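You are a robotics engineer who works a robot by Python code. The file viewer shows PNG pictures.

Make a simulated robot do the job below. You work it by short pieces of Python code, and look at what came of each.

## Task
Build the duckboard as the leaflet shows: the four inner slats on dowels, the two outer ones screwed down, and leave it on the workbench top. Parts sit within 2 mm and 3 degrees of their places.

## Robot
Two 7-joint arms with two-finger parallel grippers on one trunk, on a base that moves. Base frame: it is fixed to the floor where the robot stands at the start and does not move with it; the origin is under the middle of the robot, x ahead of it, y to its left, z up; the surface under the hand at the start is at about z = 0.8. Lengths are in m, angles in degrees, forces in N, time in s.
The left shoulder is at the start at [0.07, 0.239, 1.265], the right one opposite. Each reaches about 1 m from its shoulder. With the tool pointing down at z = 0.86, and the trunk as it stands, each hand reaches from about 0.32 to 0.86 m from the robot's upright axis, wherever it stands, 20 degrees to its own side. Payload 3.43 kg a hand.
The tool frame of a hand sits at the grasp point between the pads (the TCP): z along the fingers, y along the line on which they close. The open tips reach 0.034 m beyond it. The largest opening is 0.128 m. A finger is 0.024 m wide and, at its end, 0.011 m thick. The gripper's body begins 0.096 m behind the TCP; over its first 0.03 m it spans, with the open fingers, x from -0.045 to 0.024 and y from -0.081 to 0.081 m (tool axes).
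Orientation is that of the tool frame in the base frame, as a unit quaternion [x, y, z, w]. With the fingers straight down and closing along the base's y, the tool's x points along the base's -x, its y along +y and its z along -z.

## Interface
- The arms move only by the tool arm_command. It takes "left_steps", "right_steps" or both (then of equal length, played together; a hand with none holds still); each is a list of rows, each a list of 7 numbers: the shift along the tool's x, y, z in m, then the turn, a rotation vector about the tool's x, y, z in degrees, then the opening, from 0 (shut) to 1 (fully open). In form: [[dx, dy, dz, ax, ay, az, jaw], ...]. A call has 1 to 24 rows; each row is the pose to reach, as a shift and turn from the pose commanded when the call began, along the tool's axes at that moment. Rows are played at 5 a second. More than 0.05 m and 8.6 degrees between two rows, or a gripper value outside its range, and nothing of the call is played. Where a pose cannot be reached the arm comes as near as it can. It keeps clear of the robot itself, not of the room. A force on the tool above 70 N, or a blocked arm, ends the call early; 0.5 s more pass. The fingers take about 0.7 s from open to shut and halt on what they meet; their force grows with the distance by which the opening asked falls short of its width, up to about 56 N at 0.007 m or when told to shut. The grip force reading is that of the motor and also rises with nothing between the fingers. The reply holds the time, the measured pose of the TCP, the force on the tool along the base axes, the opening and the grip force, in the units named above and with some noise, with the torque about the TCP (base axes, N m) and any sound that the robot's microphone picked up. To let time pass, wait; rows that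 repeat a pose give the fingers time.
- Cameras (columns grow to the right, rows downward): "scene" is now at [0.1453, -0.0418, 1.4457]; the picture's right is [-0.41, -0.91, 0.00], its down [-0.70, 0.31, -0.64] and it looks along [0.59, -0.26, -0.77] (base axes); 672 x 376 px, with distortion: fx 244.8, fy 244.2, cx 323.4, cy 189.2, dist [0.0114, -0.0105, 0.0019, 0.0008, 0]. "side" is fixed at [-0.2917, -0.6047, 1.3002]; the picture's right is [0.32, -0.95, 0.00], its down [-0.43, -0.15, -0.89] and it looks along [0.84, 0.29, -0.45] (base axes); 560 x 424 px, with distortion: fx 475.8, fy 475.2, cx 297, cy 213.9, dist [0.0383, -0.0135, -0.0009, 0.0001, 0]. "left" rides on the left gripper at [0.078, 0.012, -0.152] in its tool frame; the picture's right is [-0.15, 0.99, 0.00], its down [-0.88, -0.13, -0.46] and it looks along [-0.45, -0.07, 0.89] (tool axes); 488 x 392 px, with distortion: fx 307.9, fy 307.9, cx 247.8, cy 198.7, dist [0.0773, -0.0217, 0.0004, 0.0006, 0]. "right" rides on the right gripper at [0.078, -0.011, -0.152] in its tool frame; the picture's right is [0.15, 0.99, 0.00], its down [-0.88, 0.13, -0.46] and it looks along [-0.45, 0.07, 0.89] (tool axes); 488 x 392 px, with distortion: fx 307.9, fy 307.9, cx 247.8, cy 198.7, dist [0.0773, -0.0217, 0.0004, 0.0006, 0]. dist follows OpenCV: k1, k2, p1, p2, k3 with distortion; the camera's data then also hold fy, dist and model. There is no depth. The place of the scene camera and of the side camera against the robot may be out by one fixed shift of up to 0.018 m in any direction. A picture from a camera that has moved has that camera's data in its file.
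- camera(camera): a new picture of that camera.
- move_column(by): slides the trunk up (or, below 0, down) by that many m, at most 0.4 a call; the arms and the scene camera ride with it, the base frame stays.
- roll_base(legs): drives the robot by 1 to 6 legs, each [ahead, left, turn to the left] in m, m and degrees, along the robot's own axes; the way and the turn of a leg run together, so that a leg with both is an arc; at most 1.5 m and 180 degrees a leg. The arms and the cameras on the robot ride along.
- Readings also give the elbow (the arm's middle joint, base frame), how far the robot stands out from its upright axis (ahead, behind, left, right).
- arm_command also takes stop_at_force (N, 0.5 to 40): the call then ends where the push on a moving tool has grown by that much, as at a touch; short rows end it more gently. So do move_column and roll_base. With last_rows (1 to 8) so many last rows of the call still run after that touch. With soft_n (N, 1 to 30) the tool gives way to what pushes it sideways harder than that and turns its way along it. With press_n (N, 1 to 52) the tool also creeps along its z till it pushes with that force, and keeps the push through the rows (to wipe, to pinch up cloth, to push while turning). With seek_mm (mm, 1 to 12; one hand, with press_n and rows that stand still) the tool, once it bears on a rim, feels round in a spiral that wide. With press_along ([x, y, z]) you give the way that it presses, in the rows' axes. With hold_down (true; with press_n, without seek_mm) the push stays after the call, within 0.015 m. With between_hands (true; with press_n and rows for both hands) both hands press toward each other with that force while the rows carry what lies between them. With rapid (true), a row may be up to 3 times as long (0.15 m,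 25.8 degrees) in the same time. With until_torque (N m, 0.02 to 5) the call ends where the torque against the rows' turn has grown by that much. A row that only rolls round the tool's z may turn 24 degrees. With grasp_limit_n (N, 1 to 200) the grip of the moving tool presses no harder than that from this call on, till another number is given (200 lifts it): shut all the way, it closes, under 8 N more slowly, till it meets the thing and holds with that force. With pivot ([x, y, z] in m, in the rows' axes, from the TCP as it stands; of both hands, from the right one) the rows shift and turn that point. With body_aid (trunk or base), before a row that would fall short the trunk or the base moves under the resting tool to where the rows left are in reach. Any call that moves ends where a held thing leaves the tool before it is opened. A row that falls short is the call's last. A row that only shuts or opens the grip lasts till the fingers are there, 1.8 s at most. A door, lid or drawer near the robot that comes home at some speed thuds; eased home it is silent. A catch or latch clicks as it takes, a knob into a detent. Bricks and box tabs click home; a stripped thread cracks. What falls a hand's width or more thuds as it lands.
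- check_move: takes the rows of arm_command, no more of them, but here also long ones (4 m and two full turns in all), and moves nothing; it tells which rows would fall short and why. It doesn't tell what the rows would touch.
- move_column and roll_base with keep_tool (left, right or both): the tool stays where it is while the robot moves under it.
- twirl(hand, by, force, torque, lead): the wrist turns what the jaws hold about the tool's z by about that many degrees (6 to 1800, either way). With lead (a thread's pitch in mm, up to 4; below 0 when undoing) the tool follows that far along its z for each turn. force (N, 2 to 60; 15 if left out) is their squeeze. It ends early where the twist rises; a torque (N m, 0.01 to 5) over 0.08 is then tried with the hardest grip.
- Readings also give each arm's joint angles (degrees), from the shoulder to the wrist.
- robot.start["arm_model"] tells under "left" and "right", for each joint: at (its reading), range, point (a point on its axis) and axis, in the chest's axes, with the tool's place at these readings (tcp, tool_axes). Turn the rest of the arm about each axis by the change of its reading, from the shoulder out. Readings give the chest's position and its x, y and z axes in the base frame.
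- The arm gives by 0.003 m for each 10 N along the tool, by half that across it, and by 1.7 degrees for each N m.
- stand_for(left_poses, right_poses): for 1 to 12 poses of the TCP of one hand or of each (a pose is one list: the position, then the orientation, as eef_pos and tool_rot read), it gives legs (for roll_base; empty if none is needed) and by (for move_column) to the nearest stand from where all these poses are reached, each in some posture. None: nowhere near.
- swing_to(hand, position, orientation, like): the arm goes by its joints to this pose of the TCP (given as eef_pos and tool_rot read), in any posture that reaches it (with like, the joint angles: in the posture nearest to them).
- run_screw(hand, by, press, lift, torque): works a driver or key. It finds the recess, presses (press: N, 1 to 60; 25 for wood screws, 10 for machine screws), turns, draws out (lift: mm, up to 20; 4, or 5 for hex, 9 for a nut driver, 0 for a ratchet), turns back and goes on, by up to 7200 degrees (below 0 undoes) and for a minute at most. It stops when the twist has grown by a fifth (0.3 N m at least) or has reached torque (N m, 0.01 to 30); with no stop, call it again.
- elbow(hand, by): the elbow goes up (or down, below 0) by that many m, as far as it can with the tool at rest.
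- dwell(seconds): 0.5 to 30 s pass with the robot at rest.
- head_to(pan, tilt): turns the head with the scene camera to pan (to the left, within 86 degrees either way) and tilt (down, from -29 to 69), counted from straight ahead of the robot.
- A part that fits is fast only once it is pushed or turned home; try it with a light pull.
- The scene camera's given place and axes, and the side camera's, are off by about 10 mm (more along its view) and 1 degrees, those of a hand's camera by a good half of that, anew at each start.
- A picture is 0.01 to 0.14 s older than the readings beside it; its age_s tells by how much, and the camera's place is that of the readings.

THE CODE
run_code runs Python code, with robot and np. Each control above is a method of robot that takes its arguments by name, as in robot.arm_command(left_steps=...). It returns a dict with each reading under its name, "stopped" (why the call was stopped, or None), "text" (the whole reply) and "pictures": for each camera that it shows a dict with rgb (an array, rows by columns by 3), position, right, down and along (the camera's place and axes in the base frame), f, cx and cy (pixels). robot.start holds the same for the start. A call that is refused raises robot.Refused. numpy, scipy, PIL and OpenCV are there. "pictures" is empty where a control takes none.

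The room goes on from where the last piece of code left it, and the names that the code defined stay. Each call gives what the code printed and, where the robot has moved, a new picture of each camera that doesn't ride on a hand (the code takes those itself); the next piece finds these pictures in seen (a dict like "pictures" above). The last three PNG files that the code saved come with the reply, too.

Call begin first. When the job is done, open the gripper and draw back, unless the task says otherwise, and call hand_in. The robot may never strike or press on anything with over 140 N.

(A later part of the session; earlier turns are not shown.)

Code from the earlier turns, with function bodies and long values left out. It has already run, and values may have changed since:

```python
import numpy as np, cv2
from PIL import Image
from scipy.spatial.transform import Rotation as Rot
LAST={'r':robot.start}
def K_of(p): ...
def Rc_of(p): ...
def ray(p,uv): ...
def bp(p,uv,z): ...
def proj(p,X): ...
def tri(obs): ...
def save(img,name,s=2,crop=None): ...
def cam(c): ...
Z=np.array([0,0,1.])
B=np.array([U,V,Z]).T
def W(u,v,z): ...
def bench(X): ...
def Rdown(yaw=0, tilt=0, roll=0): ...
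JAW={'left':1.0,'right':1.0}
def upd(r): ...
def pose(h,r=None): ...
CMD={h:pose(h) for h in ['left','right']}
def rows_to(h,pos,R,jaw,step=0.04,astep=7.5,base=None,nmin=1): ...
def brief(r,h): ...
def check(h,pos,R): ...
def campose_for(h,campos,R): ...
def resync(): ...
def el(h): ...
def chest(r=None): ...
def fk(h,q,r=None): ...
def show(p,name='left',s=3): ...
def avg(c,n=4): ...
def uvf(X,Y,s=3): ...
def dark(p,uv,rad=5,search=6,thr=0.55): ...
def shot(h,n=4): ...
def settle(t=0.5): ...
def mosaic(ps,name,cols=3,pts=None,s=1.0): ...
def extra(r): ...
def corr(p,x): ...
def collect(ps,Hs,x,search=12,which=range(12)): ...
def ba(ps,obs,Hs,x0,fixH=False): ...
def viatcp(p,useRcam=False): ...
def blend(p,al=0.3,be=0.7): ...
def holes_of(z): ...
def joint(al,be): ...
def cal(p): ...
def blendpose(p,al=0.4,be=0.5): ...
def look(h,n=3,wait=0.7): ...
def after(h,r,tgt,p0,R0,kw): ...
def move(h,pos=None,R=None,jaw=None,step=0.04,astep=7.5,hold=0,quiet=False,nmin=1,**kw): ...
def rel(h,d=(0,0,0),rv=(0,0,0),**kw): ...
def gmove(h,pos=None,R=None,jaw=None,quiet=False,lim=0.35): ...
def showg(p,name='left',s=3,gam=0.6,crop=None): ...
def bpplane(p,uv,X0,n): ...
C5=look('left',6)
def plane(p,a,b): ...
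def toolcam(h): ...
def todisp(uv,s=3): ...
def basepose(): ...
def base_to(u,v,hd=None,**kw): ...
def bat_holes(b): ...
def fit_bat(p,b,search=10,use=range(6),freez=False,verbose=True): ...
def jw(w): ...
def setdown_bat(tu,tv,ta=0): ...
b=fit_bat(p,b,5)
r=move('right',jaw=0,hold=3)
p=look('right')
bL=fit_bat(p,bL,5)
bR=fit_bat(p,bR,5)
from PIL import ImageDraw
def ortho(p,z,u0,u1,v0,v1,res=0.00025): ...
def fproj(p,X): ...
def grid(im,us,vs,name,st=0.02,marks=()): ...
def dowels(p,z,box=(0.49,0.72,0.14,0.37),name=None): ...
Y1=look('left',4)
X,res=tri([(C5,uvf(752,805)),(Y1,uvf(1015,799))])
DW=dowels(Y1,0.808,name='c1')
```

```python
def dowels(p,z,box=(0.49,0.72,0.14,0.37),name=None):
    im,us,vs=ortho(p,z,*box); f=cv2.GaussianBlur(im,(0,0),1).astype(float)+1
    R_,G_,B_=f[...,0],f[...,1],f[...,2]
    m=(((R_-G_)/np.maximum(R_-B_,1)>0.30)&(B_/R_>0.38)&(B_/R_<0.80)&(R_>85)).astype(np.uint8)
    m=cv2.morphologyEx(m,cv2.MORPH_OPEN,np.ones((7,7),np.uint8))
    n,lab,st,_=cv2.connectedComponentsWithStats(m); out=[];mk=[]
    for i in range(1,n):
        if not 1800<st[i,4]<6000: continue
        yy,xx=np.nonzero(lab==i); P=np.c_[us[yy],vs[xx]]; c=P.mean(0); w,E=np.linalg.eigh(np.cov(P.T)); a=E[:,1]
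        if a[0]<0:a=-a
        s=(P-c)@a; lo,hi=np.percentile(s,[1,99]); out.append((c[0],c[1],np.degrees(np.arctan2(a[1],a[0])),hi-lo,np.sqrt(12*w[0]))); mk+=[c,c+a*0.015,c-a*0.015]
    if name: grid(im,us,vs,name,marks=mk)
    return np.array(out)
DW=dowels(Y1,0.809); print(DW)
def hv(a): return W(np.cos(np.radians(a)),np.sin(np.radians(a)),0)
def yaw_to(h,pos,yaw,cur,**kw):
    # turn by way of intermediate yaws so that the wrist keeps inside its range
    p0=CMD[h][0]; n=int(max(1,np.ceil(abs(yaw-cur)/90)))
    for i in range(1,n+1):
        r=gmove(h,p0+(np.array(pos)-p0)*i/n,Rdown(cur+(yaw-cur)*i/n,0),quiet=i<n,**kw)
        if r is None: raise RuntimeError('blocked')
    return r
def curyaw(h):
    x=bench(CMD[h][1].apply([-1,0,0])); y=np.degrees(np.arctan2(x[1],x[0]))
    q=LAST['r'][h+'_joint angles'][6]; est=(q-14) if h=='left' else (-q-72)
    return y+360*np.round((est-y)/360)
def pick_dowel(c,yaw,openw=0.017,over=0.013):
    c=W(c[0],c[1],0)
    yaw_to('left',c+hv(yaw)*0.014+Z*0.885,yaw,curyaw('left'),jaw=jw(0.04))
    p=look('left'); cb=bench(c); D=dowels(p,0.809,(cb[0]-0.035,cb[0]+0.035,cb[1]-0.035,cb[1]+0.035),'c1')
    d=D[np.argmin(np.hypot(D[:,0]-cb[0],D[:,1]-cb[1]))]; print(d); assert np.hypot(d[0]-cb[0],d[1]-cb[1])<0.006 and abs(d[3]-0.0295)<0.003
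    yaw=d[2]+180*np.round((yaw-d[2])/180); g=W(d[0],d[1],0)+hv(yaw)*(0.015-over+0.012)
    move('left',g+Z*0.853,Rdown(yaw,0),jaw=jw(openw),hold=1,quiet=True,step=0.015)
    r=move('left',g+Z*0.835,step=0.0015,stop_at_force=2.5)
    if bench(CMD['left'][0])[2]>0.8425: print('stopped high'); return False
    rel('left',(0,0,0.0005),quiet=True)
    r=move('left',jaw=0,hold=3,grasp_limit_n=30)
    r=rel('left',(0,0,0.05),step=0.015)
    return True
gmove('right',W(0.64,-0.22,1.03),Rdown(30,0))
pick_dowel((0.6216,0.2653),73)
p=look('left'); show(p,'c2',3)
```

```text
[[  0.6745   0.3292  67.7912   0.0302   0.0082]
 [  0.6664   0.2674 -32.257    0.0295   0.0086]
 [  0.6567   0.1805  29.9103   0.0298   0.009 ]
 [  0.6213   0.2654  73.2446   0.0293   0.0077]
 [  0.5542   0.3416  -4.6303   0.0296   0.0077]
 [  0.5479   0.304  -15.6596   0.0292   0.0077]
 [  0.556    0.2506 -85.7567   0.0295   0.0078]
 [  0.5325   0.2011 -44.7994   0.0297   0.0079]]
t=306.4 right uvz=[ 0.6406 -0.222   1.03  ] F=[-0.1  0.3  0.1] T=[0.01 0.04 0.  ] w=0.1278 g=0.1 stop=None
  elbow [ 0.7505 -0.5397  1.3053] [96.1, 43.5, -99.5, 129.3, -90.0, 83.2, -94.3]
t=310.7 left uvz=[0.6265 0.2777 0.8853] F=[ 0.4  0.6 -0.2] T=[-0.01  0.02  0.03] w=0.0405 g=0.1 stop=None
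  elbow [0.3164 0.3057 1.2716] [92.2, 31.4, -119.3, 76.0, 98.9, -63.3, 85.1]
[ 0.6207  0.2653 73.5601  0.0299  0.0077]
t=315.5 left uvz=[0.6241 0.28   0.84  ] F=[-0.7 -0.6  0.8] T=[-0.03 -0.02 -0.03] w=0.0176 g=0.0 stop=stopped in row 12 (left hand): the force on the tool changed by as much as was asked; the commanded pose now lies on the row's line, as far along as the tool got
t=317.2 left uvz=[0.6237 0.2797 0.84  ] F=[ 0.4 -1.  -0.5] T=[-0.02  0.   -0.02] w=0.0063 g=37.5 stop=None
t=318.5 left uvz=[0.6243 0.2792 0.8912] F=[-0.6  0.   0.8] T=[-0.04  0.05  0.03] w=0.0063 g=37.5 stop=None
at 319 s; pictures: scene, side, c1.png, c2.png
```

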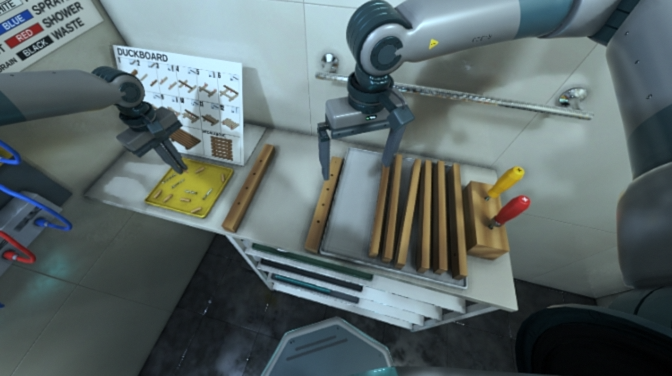

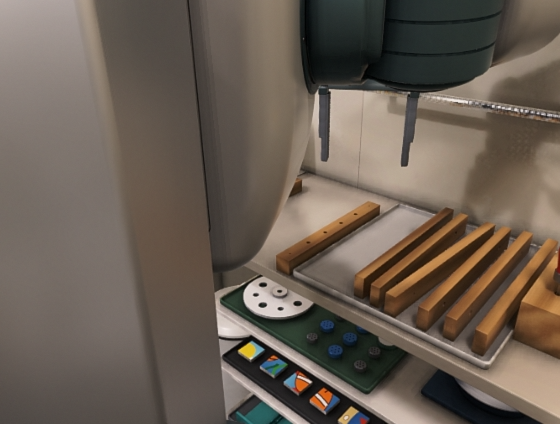

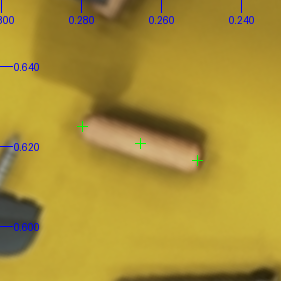

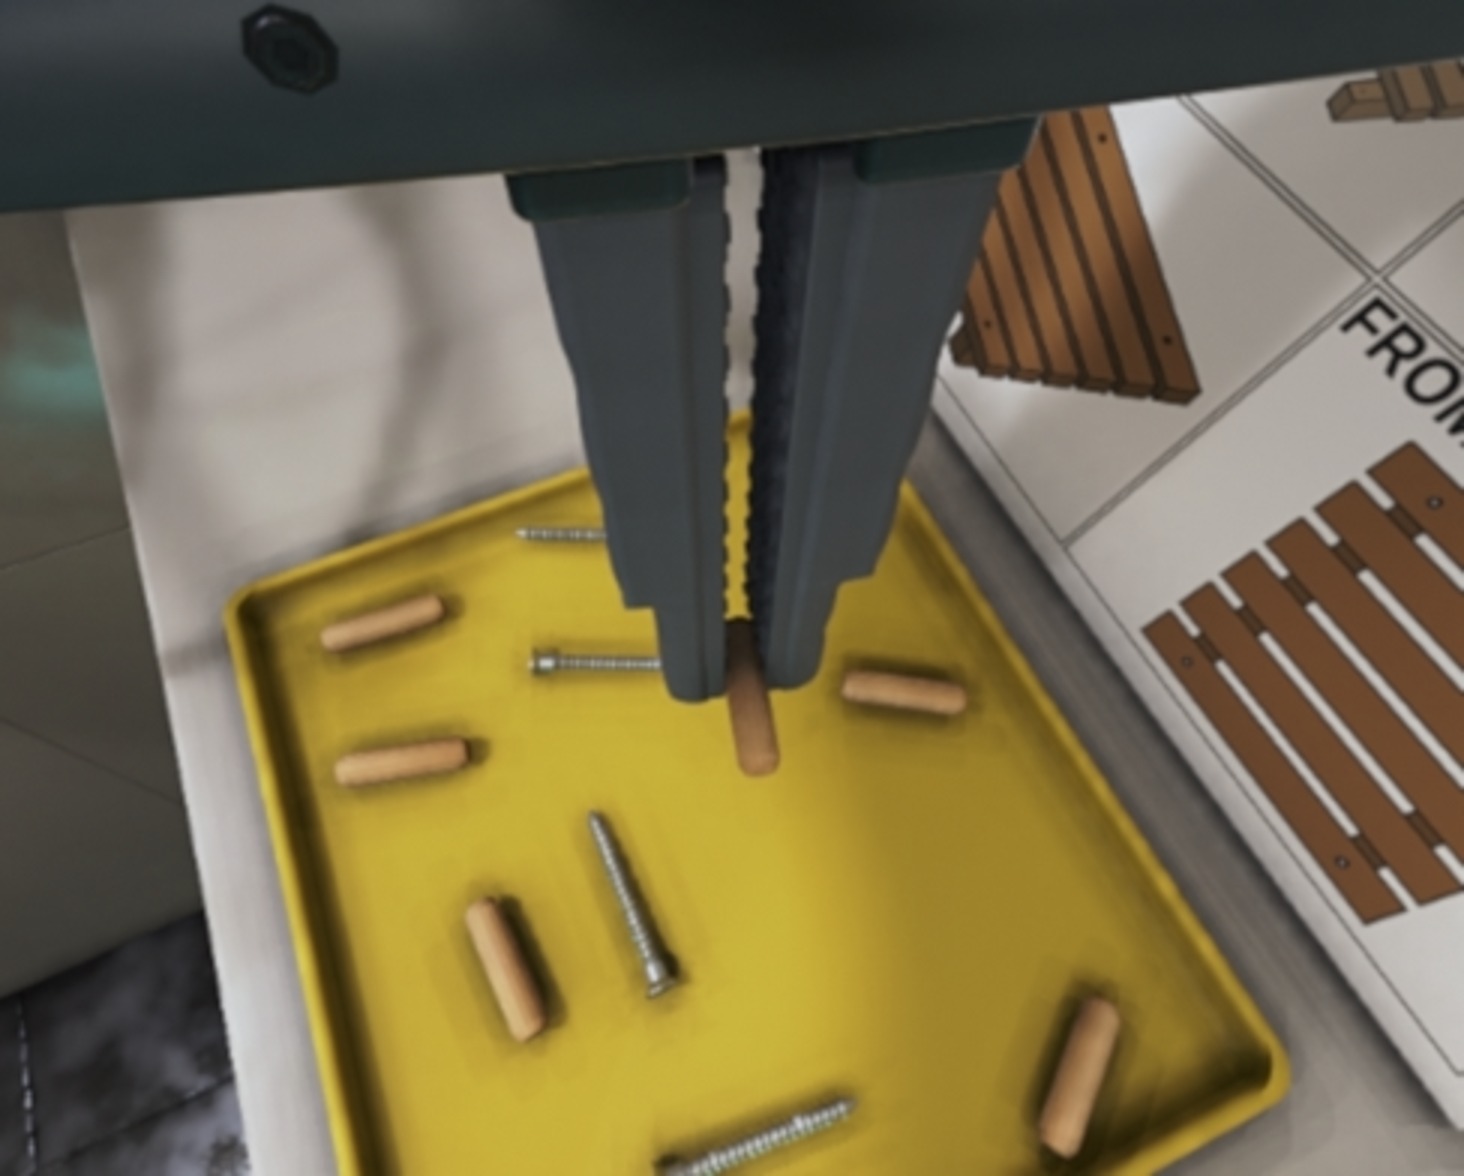

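```python
tcL=toolcam('left'); tcR=toolcam('right')
for uv in [(760,776),(738,620)]: print(bpplane(tcL,uvf(*uv),np.array([0,0,0.0305]),np.array([0,0,1.])))
def frame(x,z):
    x=np.array(x)/np.linalg.norm(x); z=np.array(z)/np.linalg.norm(z); return Rot.from_matrix(np.array([x,np.cross(z,x),z]).T)
GA=-65; BETA=50
g=hv(GA); sb,cb_=np.sin(np.radians(BETA)),np.cos(np.radians(BETA))
Lz=sb*g-cb_*Z; Lx=cb_*g+sb*Z
RHL=frame(Lx,Lz); RHR=frame(-hv(GA+90),-Lx)
HO=W(0.61,-0.04,0.95)     # point where the dowel leaves the left fingers
pHL=HO-RHL.apply([0.012,0,0.030]); pHR=HO+Lx*(0.034+0.005)
yaw_to('left',W(0.60,0.17,0.95),GA+180,curyaw('left'))
check('left',pHL,RHL); check('right',pHR+Lx*0.06,RHR)
gmove('right',pHR+Lx*0.08,RHR,jaw=jw(0.03))
gmove('left',pHL,RHL)
pl=look('left'); pr=look('right',wait=0); show(pl,'c1',2); show(pr,'c2',2)
```

```text
[0.0294 0.0006 0.0305]
[-0.0025 -0.0005  0.0305]
t=322.3 left uvz=[0.6    0.1691 0.9494] F=[-0.3  0.3  0.9] T=[-0.02 -0.01 -0.03] w=0.0063 g=37.9 stop=None
  elbow [0.3181 0.3022 1.3344] [101.0, 30.5, -120.8, 96.8, 97.0, -64.0, 147.4]
every row is in reach
every row is in reach
t=324.4 right uvz=[ 0.6427 -0.1108  1.0405] F=[-0.3  0.   0.3] T=[ 0.01 -0.01 -0.01] w=0.0298 g=0.1 stop=None
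  elbow [ 0.7396 -0.5864  1.2344] [82.5, 49.7, -88.9, 121.6, -85.8, 49.8, -107.0]
t=328.5 left uvz=[ 0.598  -0.0125  0.9597] F=[-0.1 -0.5  0.5] T=[ 0.02  0.02 -0.04] w=0.0063 g=37.7 stop=None
  elbow [0.2515 0.3378 1.2091] [78.3, 41.0, -101.3, 108.5, 110.8, -32.9, 132.4]
at 329 s; pictures: scene, side, c1.png, c2.png
```

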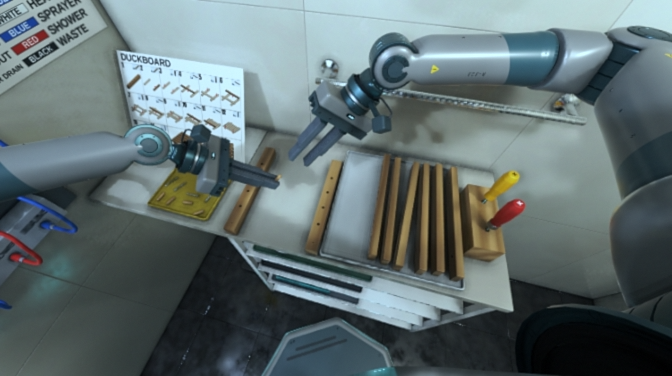

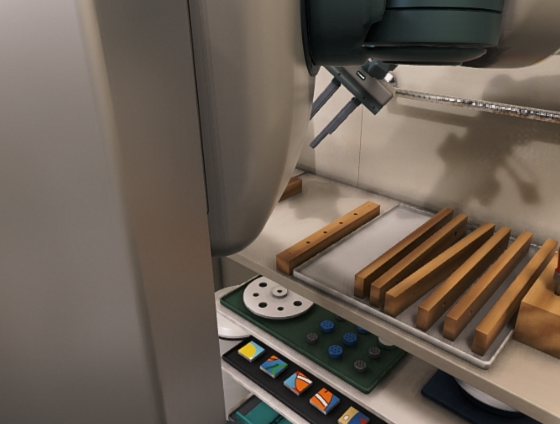

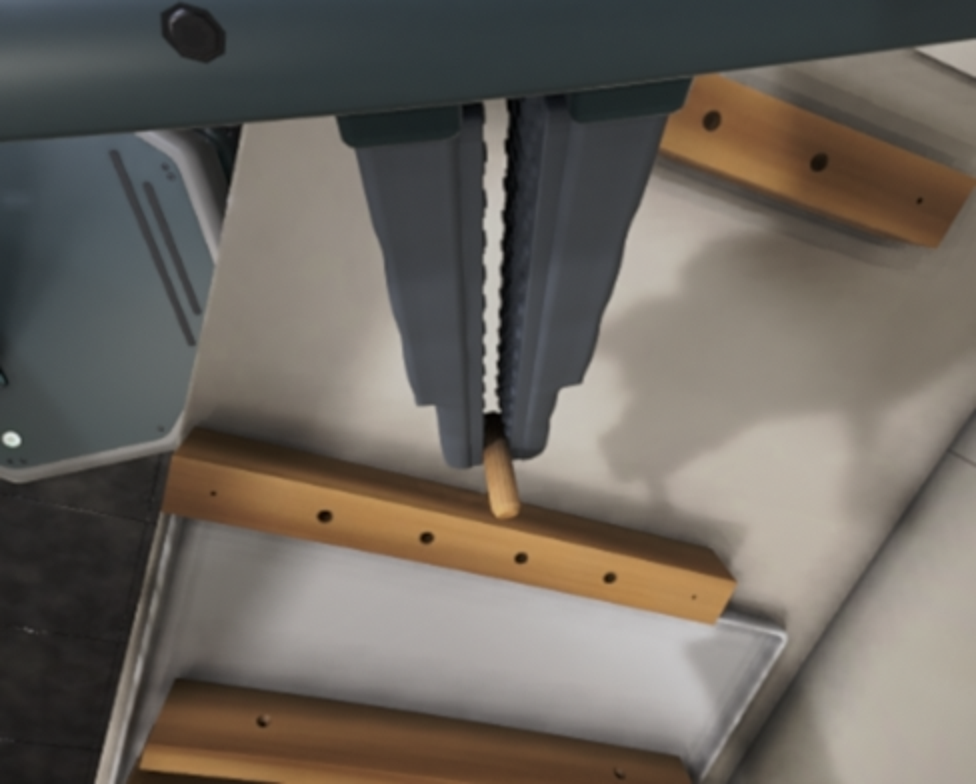

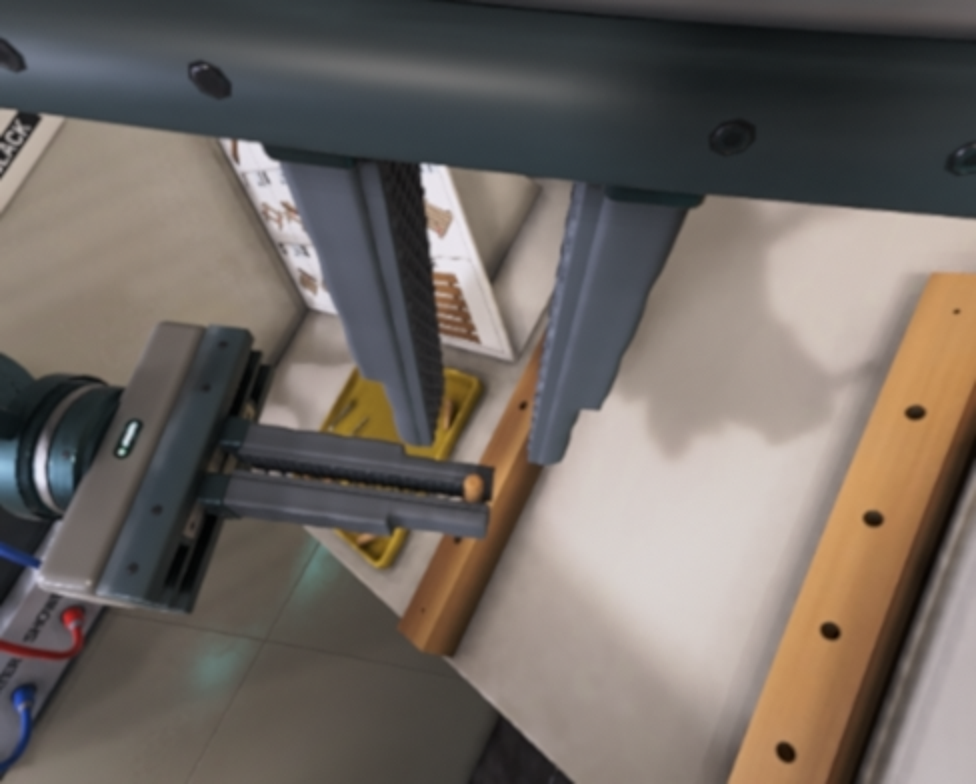

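```python
def T2W(h,x): return CMD[h][0]+CMD[h][1].apply(x)
def W2T(h,X): return CMD[h][1].inv().apply(np.array(X)-CMD[h][0])
def crop(p,name,c,half=50,s=8,marks=(),gam=1.0,ret=False):
    x,y=int(round(c[0])),int(round(c[1]))
    G=cv2.copyMakeBorder(p['rgb'],half,half,half,half,cv2.BORDER_CONSTANT)[y:y+2*half+1,x:x+2*half+1]
    G=(255*(G/255.)**gam).astype(np.uint8)
    I=Image.fromarray(G[::-1,::-1].copy()).resize(((2*half+1)*s,)*2,Image.BICUBIC); d=ImageDraw.Draw(I)
    for m in marks:
        X=(half-(m[0]-x)+0.5)*s; Y=(half-(m[1]-y)+0.5)*s; d.ellipse([X-1.5,Y-1.5,X+1.5,Y+1.5],fill=(0,255,0))
    if name: I.save(name+'.png')
    conv=lambda X,Y: np.array([x+half+0.5-X/s,y+half+0.5-Y/s])
    return (I,conv) if ret else conv
def ring(c,ax,r,n=16):
    ax=np.array(ax,float);ax/=np.linalg.norm(ax); a=np.cross(ax,[0.3,0.5,0.8]);a/=np.linalg.norm(a);b_=np.cross(ax,a)
    t=np.linspace(0,2*np.pi,n,endpoint=False); return np.array(c)+r*(np.outer(np.cos(t),a)+np.outer(np.sin(t),b_))
def hcat(ims,name):
    Wd=sum(i.width for i in ims); I=Image.new('RGB',(Wd,max(i.height for i in ims))); x=0
    for i in ims: I.paste(i,(x,0)); x+=i.width
    I.save(name+'.png')
E=T2W('left',[0.0285,0,0.0305]); ax=CMD['left'][1].apply([1,0,0])
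Rr=frame(-CMD['left'][1].apply([0,1,0])*np.sign(CMD['left'][1].apply([0,1,0])@hv(GA+90)),-ax)
move('right',E+ax*(0.034+0.004),Rr,jaw=jw(0.024),step=0.02)
pl=look('left'); pr=look('right',wait=0)
E=T2W('left',[0.0285,0,0.0305]); print(W2T('right',E))
I1,c1=crop(pl,None,proj(pl,E),45,7,list(proj(pl,ring(E,ax,0.0035)))+list(proj(pl,[T2W('right',[x,y,0.031]) for x in(-.012,0,.012) for y in (-.012,.012)])),ret=True)
I2,c2=crop(pr,None,proj(pr,E),45,7,proj(pr,ring(E,ax,0.0035)),ret=True); hcat([I1,I2],'c1')
```

```text
t=330.4 right uvz=[ 0.6249 -0.0712  0.9897] F=[-1.   0.   0.5] T=[-0.02 -0.01  0.01] w=0.0237 g=0.1 stop=None
[-0.0002 -0.0001  0.0364]
at 331 s; pictures: scene, side, c1.png
```

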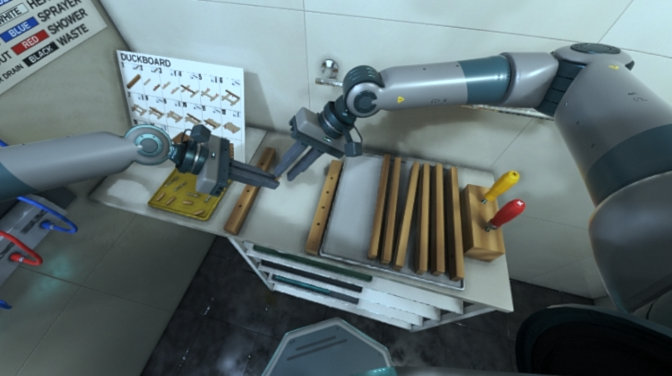

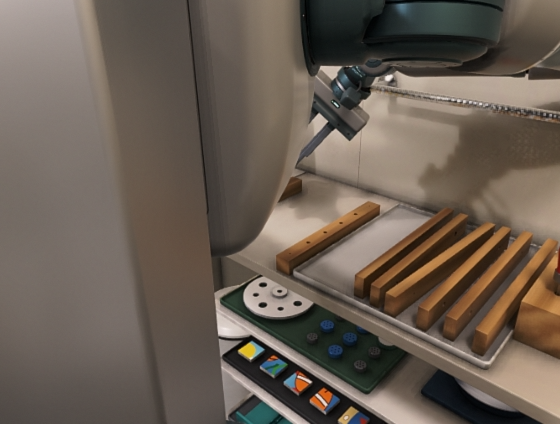

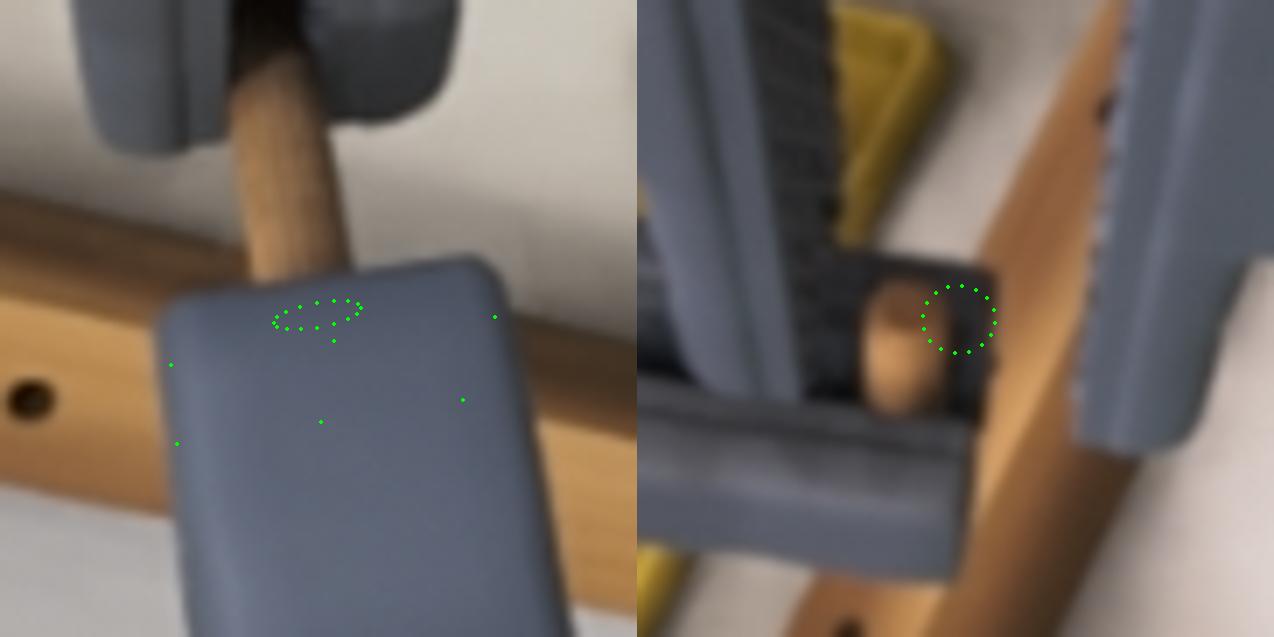

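```python
e=bpplane(tcR,c2(903-637,312),np.array([0,0,0.0364]),np.array([0,0,1.])); print(e)
move('right',T2W('right',[e[0]*0.5,e[1]-0.0005,0.0364-0.034+0.0115]),step=0.005)
pr=look('right'); I1,_=crop(pr,None,proj(tcR,[0,0,0.03]),45,7,proj(tcR,ring([0,0,0.0225],[0,0,1],0.0035)),ret=True)
r=move('right',jaw=0,hold=3,grasp_limit_n=40); brief(r,'left')
move('left',jaw=jw(0.02),hold=2)
move('left',T2W('left',[0,0,-0.03]),step=0.015)
pl=look('left'); pr=look('right',wait=0)
I2,c2=crop(pr,None,proj(tcR,[0,0,0.04]),45,7,list(proj(tcR,ring([0,0,0.0225],[0,0,1],0.0035)))+list(proj(tcR,ring([0,0,0.0525],[0,0,1],0.0035))),ret=True)
tip=T2W('right',[0,0,0.0525]); ax=CMD['right'][1].apply([0,0,1])
I3,c3=crop(pl,None,proj(pl,tip-ax*0.01),45,7,list(proj(pl,ring(tip,ax,0.0035)))+list(proj(pl,ring(tip-ax*0.015,ax,0.004))),ret=True)
hcat([I1,I2,I3],'c1')
```

```text
[-0.0001  0.0053  0.0364]
t=332.1 right uvz=[ 0.6218 -0.0601  0.9842] F=[ 0.1 -1.  -0.1] T=[0.01 0.   0.02] w=0.0237 g=0.1 stop=None
t=334.1 right uvz=[ 0.6216 -0.059   0.9838] F=[ 1.8 -0.4  0.2] T=[ 0.02 -0.04 -0.05] w=0.0061 g=49.7 stop=None
t=334.1 left uvz=[ 0.5974 -0.0123  0.9597] F=[-1.6  0.7  0.9] T=[ 0.01 -0.01 -0.07] w=0.0063 g=37.2 stop=None
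t=335.1 left uvz=[ 0.5967 -0.0122  0.9599] F=[ 0.5 -0.8 -1.1] T=[-0.01 -0.01 -0.01] w=0.0203 g=0.2 stop=None
t=336.2 left uvz=[0.5866 0.0077 0.9797] F=[-0.4  0.1  0.3] T=[ 0.02 -0.04 -0.02] w=0.0203 g=0.0 stop=None
at 337 s; pictures: scene, side, c1.png
```

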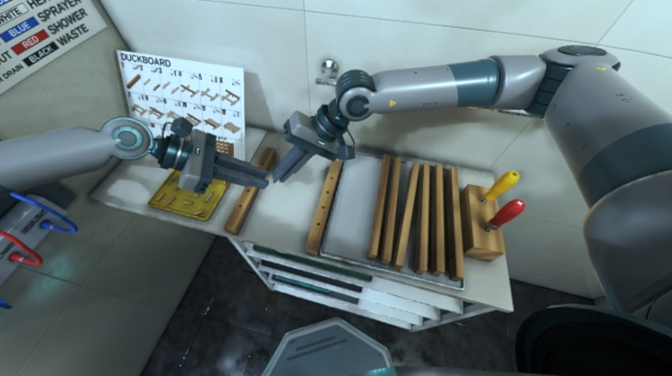

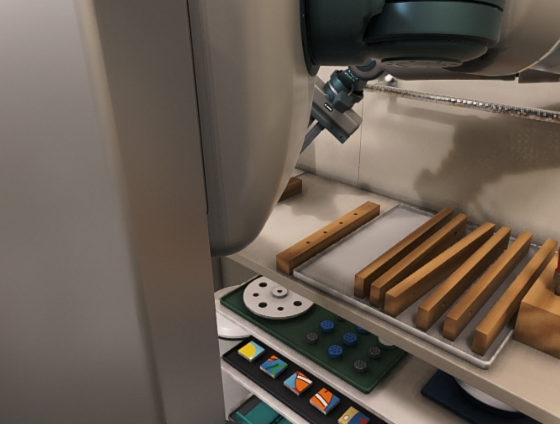

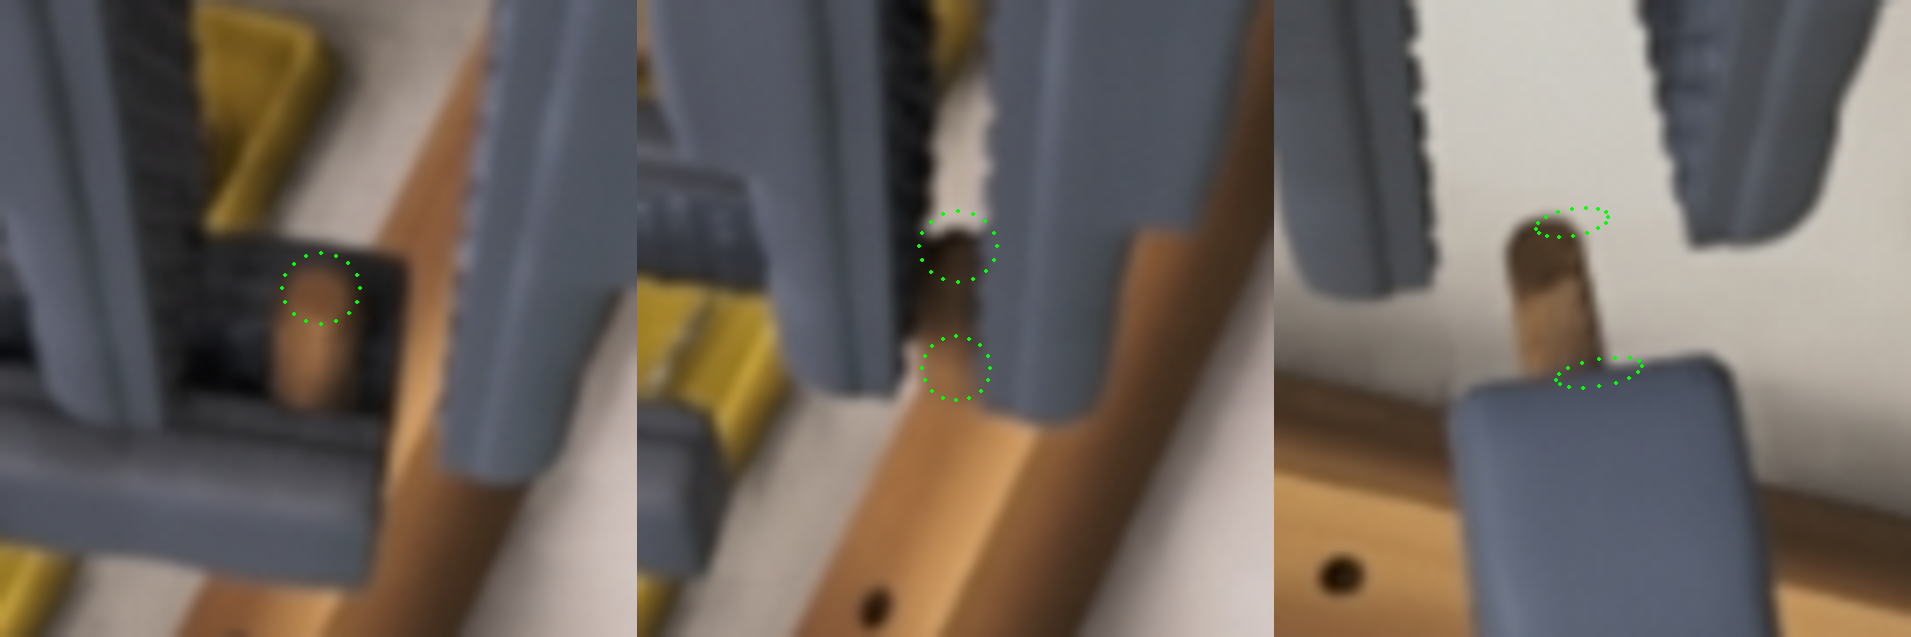

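```python
def plane_view(p,O,ex,ey,xr,yr,res=0.0001):
    xs=np.arange(xr[0],xr[1],res); ys=np.arange(yr[0],yr[1],res)
    YY,XX=np.meshgrid(ys,xs,indexing='ij'); X=O+XX.reshape(-1,1)*ex+YY.reshape(-1,1)*ey
    uv=fproj(p,X).reshape(len(ys),len(xs),2).astype(np.float32)
    return cv2.remap(p['rgb'],uv[...,0],uv[...,1],cv2.INTER_CUBIC),xs,ys
def ticks(im,xs,ys,st=0.005,marks=()):
    I=Image.fromarray(im); d=ImageDraw.Draw(I); rx=xs[1]-xs[0]; ry=ys[1]-ys[0]
    for x in np.arange(np.ceil(xs[0]/st)*st,xs[-1],st):
        X=(x-xs[0])/rx; d.line([(X,0),(X,10)],fill=(0,0,255)); d.text((X-6,12),'%d'%round(x*1000),fill=(0,0,255))
    for y in np.arange(np.ceil(ys[0]/st)*st,ys[-1],st):
        Y=(y-ys[0])/ry; d.line([(0,Y),(10,Y)],fill=(0,0,255)); d.text((12,Y-5),'%d'%round(y*1000),fill=(0,0,255))
    for m in marks:
        X=(m[0]-xs[0])/rx;Y=(m[1]-ys[0])/ry; d.ellipse([X-2,Y-2,X+2,Y+2],fill=(0,255,0))
    return I
def side_view(pl,zr=(0.02,0.065)):
    t,R=CMD['right']; return plane_view(pl,t,R.apply([1,0,0]),R.apply([0,0,1]),(-0.022,0.022),zr)
im,xs,ys=side_view(pl); I1=ticks(im,xs,ys)
print('left cam in right tool',W2T('right',pl['position']))
gmove('left',W(0.58,0.14,1.0),Rdown(100,0),jaw=jw(0.04))
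bL=np.array([0.6536,0.0812,np.radians(0.25),0.8323]); bR=np.array([0.6545,-0.1483,np.radians(0.28),0.8323])
h=bat_holes(bR)[1]
gmove('right',h+Z*(0.052+0.03)+W(0,0.035,0),Rdown(30,0))
pr=look('right'); b=fit_bat(pr,bR,5,range(1,5)); show(pr,'c2',2)
I2,c2=crop(pr,None,proj(tcR,[0,0,0.04]),30,8,list(proj(tcR,ring([0.0024,0,0.022],[0,0,1],0.0035)))+list(proj(tcR,ring([0.0024,0,0.052],[0,0,1],0.0035))),ret=True)
hcat([I1,I2],'c1')
```

```text
left cam in right tool [ 0.018   0.1922 -0.0234]
t=340.9 left uvz=[0.5799 0.1393 1.0002] F=[-0.6  0.   0.3] T=[ 0.02  0.   -0.02] w=0.0400 g=0.0 stop=None
  elbow [0.3046 0.307  1.3558] [103.1, 32.3, -116.0, 104.2, 96.1, -69.0, 138.2]
t=342.7 right uvz=[ 0.574  -0.1138  0.9146] F=[ 0.3 -0.1 -0.8] T=[0.02 0.02 0.  ] w=0.0061 g=51.0 stop=None
  elbow [ 0.7464 -0.3934  1.2406] [84.8, 23.4, -106.4, 119.5, -103.6, 76.6, -81.9]
bat u 0.6549 v -0.1484 ang 0.30 z 0.8323 [1, 2, 3, 4] [0.14 0.14 0.18 0.27]
at 343 s; pictures: scene, side, c2.png, c1.png
```

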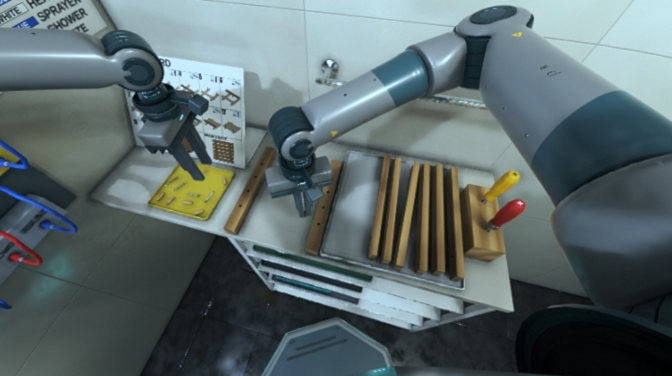

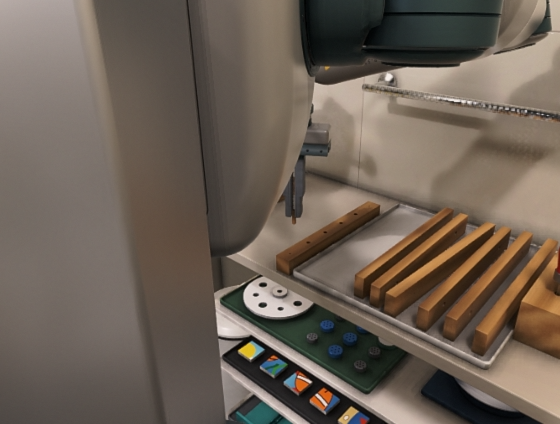

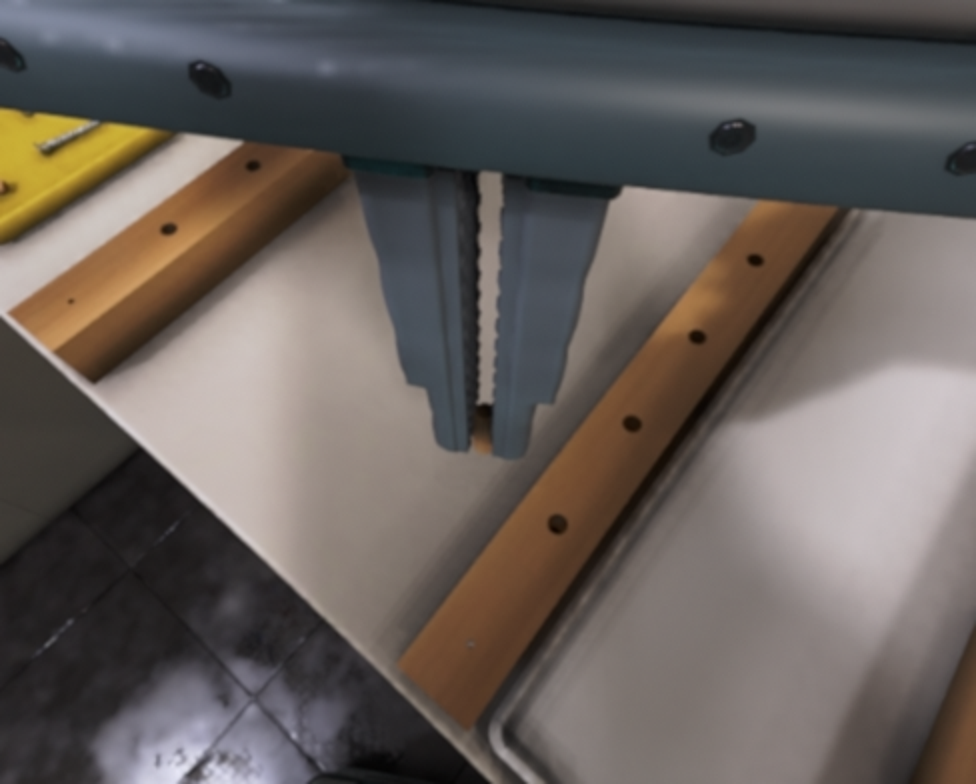

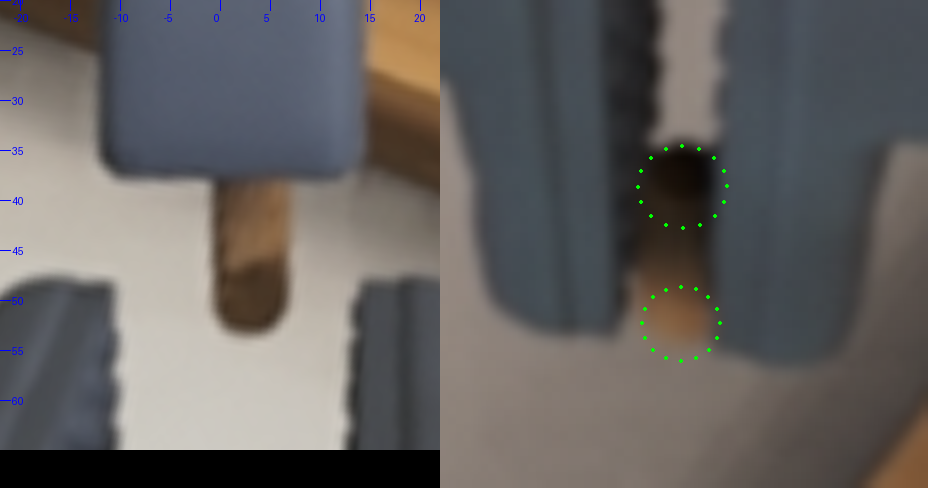

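```python
TIP=np.array([0.0015,0,0.0525])
def over_hole(b,j,tip,yaw,hgt=0.005,use=range(1,5)):
    R=Rdown(yaw,0); h=bat_holes(b)[j]
    gmove('right',h+Z*0.018-R.apply(tip),R,quiet=True)
    for it in range(2):
        pr=look('right'); bb=fit_bat(pr,b,4,use)
        if bb is None: bb=b
        h=bat_holes(bb)[j]
        move('right',h+Z*hgt-R.apply(tip),R,quiet=True,step=0.01)
    return bb,pr
b,pr=over_hole(bR,1,TIP,0)
pr=look('right'); b2=fit_bat(pr,bR,4,range(1,5)); print(bench(T2W('right',TIP)-bat_holes(b2)[1]))
crop(pr,'c1',proj(tcR,[0,0,0.04]),30,8,proj(pr,ring(bat_holes(b2)[1],Z,0.004)))
r=rel('right',(0,0,-0.018),step=0.001,stop_at_force=4)
print('tip depth',0.8323-bench(T2W('right',TIP))[2])
```

```text
too few holes []
too few holes []
too few holes []
Traceback (most recent call last):
  File "code43", line 13, in <module>
    pr=look('right'); b2=fit_bat(pr,bR,4,range(1,5)); print(bench(T2W('right',TIP)-bat_holes(b2)[1]))
                                                                                   ~~~~~~~~~^^^^
  File "code33", line 5, in bat_holes
    cu,cv_,a,z=b
    ^^^^^^^^^^
TypeError: cannot unpack non-iterable NoneType object
at 348 s; pictures: scene, side
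```

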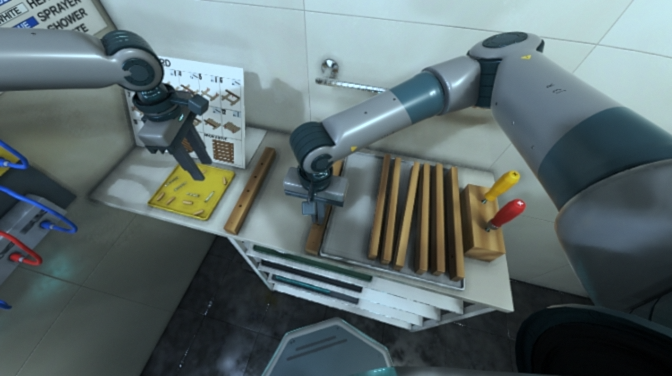

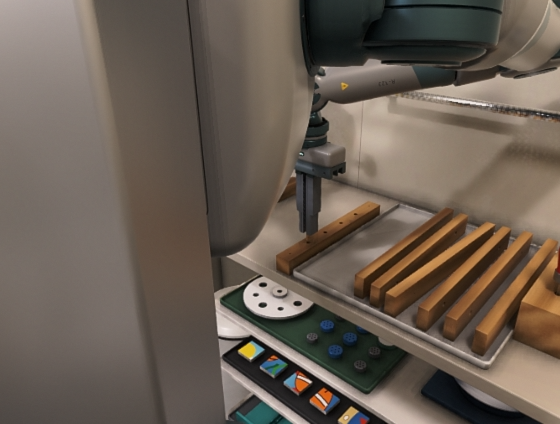

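```python
rel('right',(0,0,0.012),quiet=True)
b,pr=over_hole(bR,1,TIP,50,use=range(6))
pr=look('right'); b2=fit_bat(pr,bR,4); print(bench(T2W('right',TIP)-bat_holes(b2)[1]))
crop(pr,'c1',proj(tcR,[0,0,0.04]),30,8,proj(pr,ring(bat_holes(b2)[1],Z,0.004))); show(pr,'c2',2)
r=rel('right',(0,0,-0.018),step=0.001,stop_at_force=4)
print('tip depth',0.8323-bench(T2W('right',TIP))[2])
```

```text
bat u 0.6548 v -0.1494 ang 0.16 z 0.8323 [0, 1, 2, 3, 4, 5] [0.1  0.3  0.23 0.13 0.27 0.56]
bat u 0.6552 v -0.1492 ang 0.16 z 0.8323 [0, 2, 3, 4] [0.18 0.22 0.12 0.46]
bat u 0.6551 v -0.1485 ang 0.20 z 0.8323 [0, 2, 3, 4] [0.15 0.23 0.05 0.1 ]
[-0.0001 -0.0002  0.0051]
t=357.7 right uvz=[ 0.5744 -0.1477  0.8802] F=[ 0.1 -0.2 -0.4] T=[ 0.01  0.03 -0.01] w=0.0061 g=49.4 stop=stopped in row 13 (right hand): the force on the tool changed by as much as was asked; the commanded pose now lies on the row's line, as far along as the tool got
tip depth 0.004595461735406037
at 358 s; pictures: scene, side, c1.png, c2.png
```

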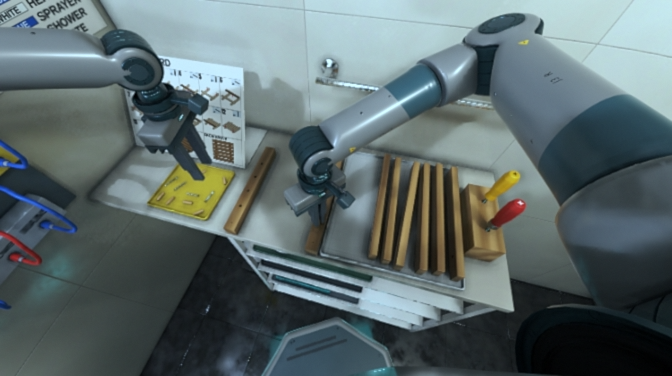

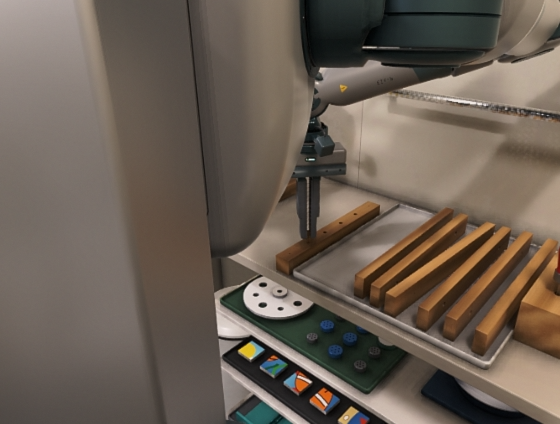

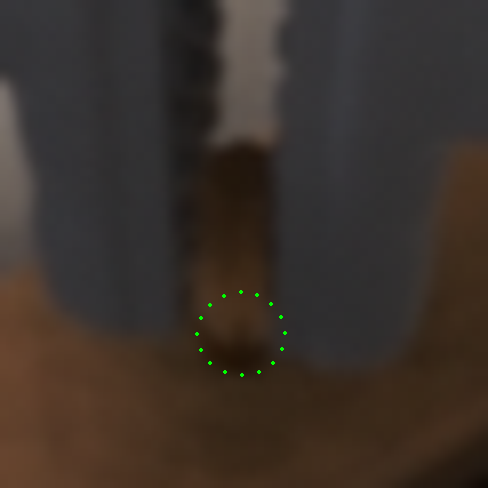

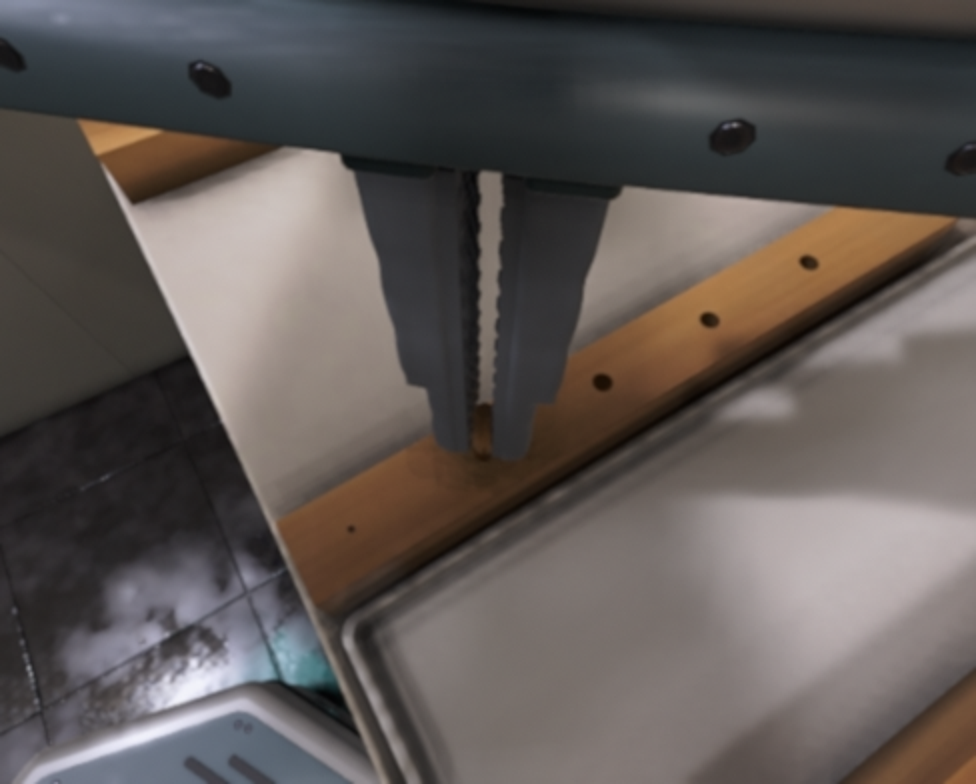

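```python
def fz(h='right'):
    r=LAST['r']; return bench(r[h+'_wrist_force']).round(1),bench(r[h+'_wrist_torque']).round(2)
for i in range(7):
    r=rel('right',(0,0,-0.002),quiet=True,hold=2)
    F,T=fz(); print(round(bench(CMD['right'][0])[2],4),round(bench(pose('right')[0])[2],4),F,T,r['stopped'],extra(r)[60:])
    if F[2]>28: break
pr=look('right'); crop(pr,'c1',proj(tcR,[0,0,0.04]),30,8); fit_bat(pr,bR,4); print(bench(pr['tcp'][0]))
```

```text
0.8782 0.8801 [-0.3  0.4  3.6] [ 0.08  0.03 -0.03] None .0] | stops so far: 1
0.8762 0.8792 [ 0.4 -2.2  7.5] [0.01 0.05 0.03] None .0] | stops so far: 1
0.8742 0.8788 [ 1.1 -2.1  9.5] [-0.02  0.04 -0.03] None .0] | stops so far: 1
0.8722 0.8776 [ 0.8 -2.9 11.5] [-0.07  0.05  0.01] None .0] | stops so far: 1
0.8702 0.876 [ 0.5 -3.4 14.9] [-0.07  0.02  0.  ] None .0] | stops so far: 1
  SHORT 0.0077 0.0 [83.2, 26.1, -111.9, 121.5, -109.2, 72.9, -100.3] right joints allow a turn about the tool's z of: [290.0, -80.0] | stops so far: 1
0.8757 0.8757 [ 0.4 -4.3 17.2] [-0.09  0.04 -0.02] None .0] | stops so far: 1
0.8737 0.8742 [-0.3 -4.6 19.1] [-0.1  -0.02 -0.02] None .0] | stops so far: 1
bat u 0.6536 v -0.1486 ang 0.02 z 0.8323 [0, 2, 3, 4] [0.55 0.19 0.24 0.8 ]
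[ 0.5744 -0.1475  0.8743]
at 363 s; pictures: scene, side, c1.png
```

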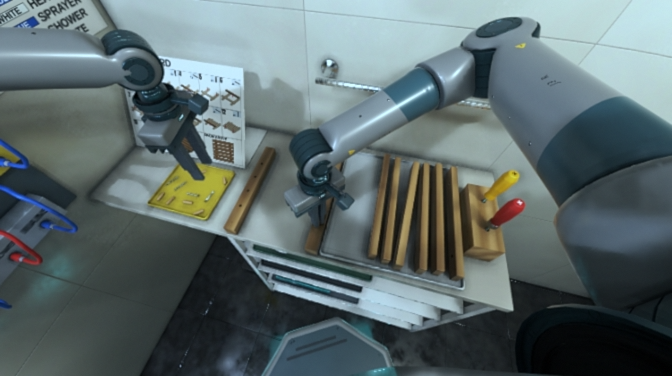

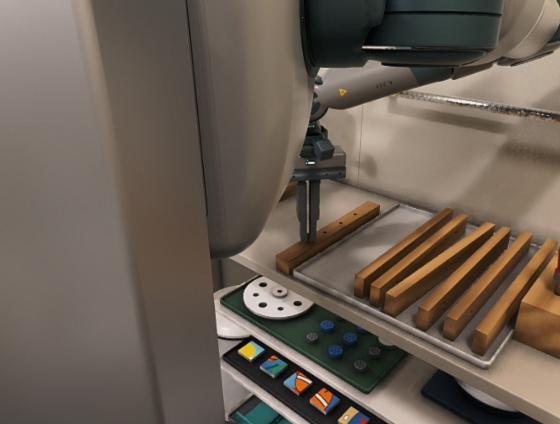

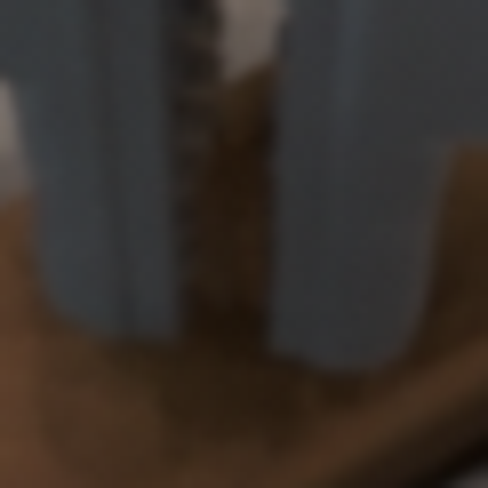

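```python
def unload(h,tol=1.5,k=0.00035):
    for i in range(6):
        F=np.array(LAST['r'][h+'_wrist_force'])
        if np.linalg.norm(F)<tol: break
        Fb=bench(F); d=np.array([Fb[0]*0.00015,Fb[1]*0.00015,Fb[2]*k])
        R=CMD[h][1]; row=list(map(float,np.r_[R.inv().apply(B@d),0,0,0,JAW[h]]))
        upd(robot.arm_command(**{h+'_steps':[row]*3}))
    CMD[h]=pose(h); print('unloaded',fz(h),bench(CMD[h][0]))
unload('right')
move('right',jaw=jw(0.016),hold=2,quiet=True)
rel('right',(0,0,0.022),step=0.008)
pr=look('right'); b=fit_bat(pr,bR,4); crop(pr,'c1',proj(tcR,[0,0,0.05]),30,8,gam=0.7)
h=bat_holes(b)[1]
move('right',h+Z*(0.034+0.026),jaw=0,hold=3,quiet=True,grasp_limit_n=200)
r=rel('right',(0,0,-0.012),step=0.001,stop_at_force=3); print('dowel top',bench(CMD['right'][0])[2]-0.034-0.8323)
for f in (25,35,45,52):
    r=move('right',hold=9,press_n=f,quiet=True); print(f,'top',round(bench(pose('right')[0])[2]-0.034-0.8323,4),fz(),r['stopped'],extra(r))
```

```text
unloaded (array([0.1, 0.1, 0.3]), array([0.  , 0.  , 0.06])) [ 0.5761 -0.1491  0.8743]
t=366.9 right uvz=[ 0.5753 -0.1477  0.8969] F=[-0.1  0.   0.1] T=[-0.02  0.02  0.  ] w=0.0159 g=0.1 stop=None
bat u 0.6539 v -0.1482 ang 0.14 z 0.8323 [0, 2, 3, 4] [0.52 0.2  0.24 0.76]
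t=371.0 right uvz=[ 0.5729 -0.151   0.8876] F=[-0.8  0.1  0. ] T=[ 0.01 -0.03 -0.02] w=0.0003 g=42.5 stop=stopped in row 10 (right hand): the force on the tool changed by as much as was asked; the commanded pose now lies on the row's line, as far along as the tool got
dowel top 0.021299999999999875
25 top 0.0169 (array([-0.8, -4.3, 25.2]), array([-0.17, -0.03, -0.01])) None right joints allow a turn about the tool's z of: [290.0, -80.0] | stops so far: 1
35 top 0.0131 (array([ 0.5, -5. , 33.7]), array([-0.16, -0.06, -0.04])) None right joints allow a turn about the tool's z of: [290.0, -80.0] | stops so far: 1
45 top 0.0101 (array([-0.1, -6.6, 45. ]), array([-0.17, -0.05, -0.02])) None right joints allow a turn about the tool's z of: [290.0, -80.0] | stops so far: 1
52 top 0.0101 (array([-0.2, -9. , 53.6]), array([-0.29, -0.  , -0.02])) None right joints allow a turn about the tool's z of: [300.0, -80.0] | stops so far: 1
at 380 s; pictures: scene, side, c1.png
```

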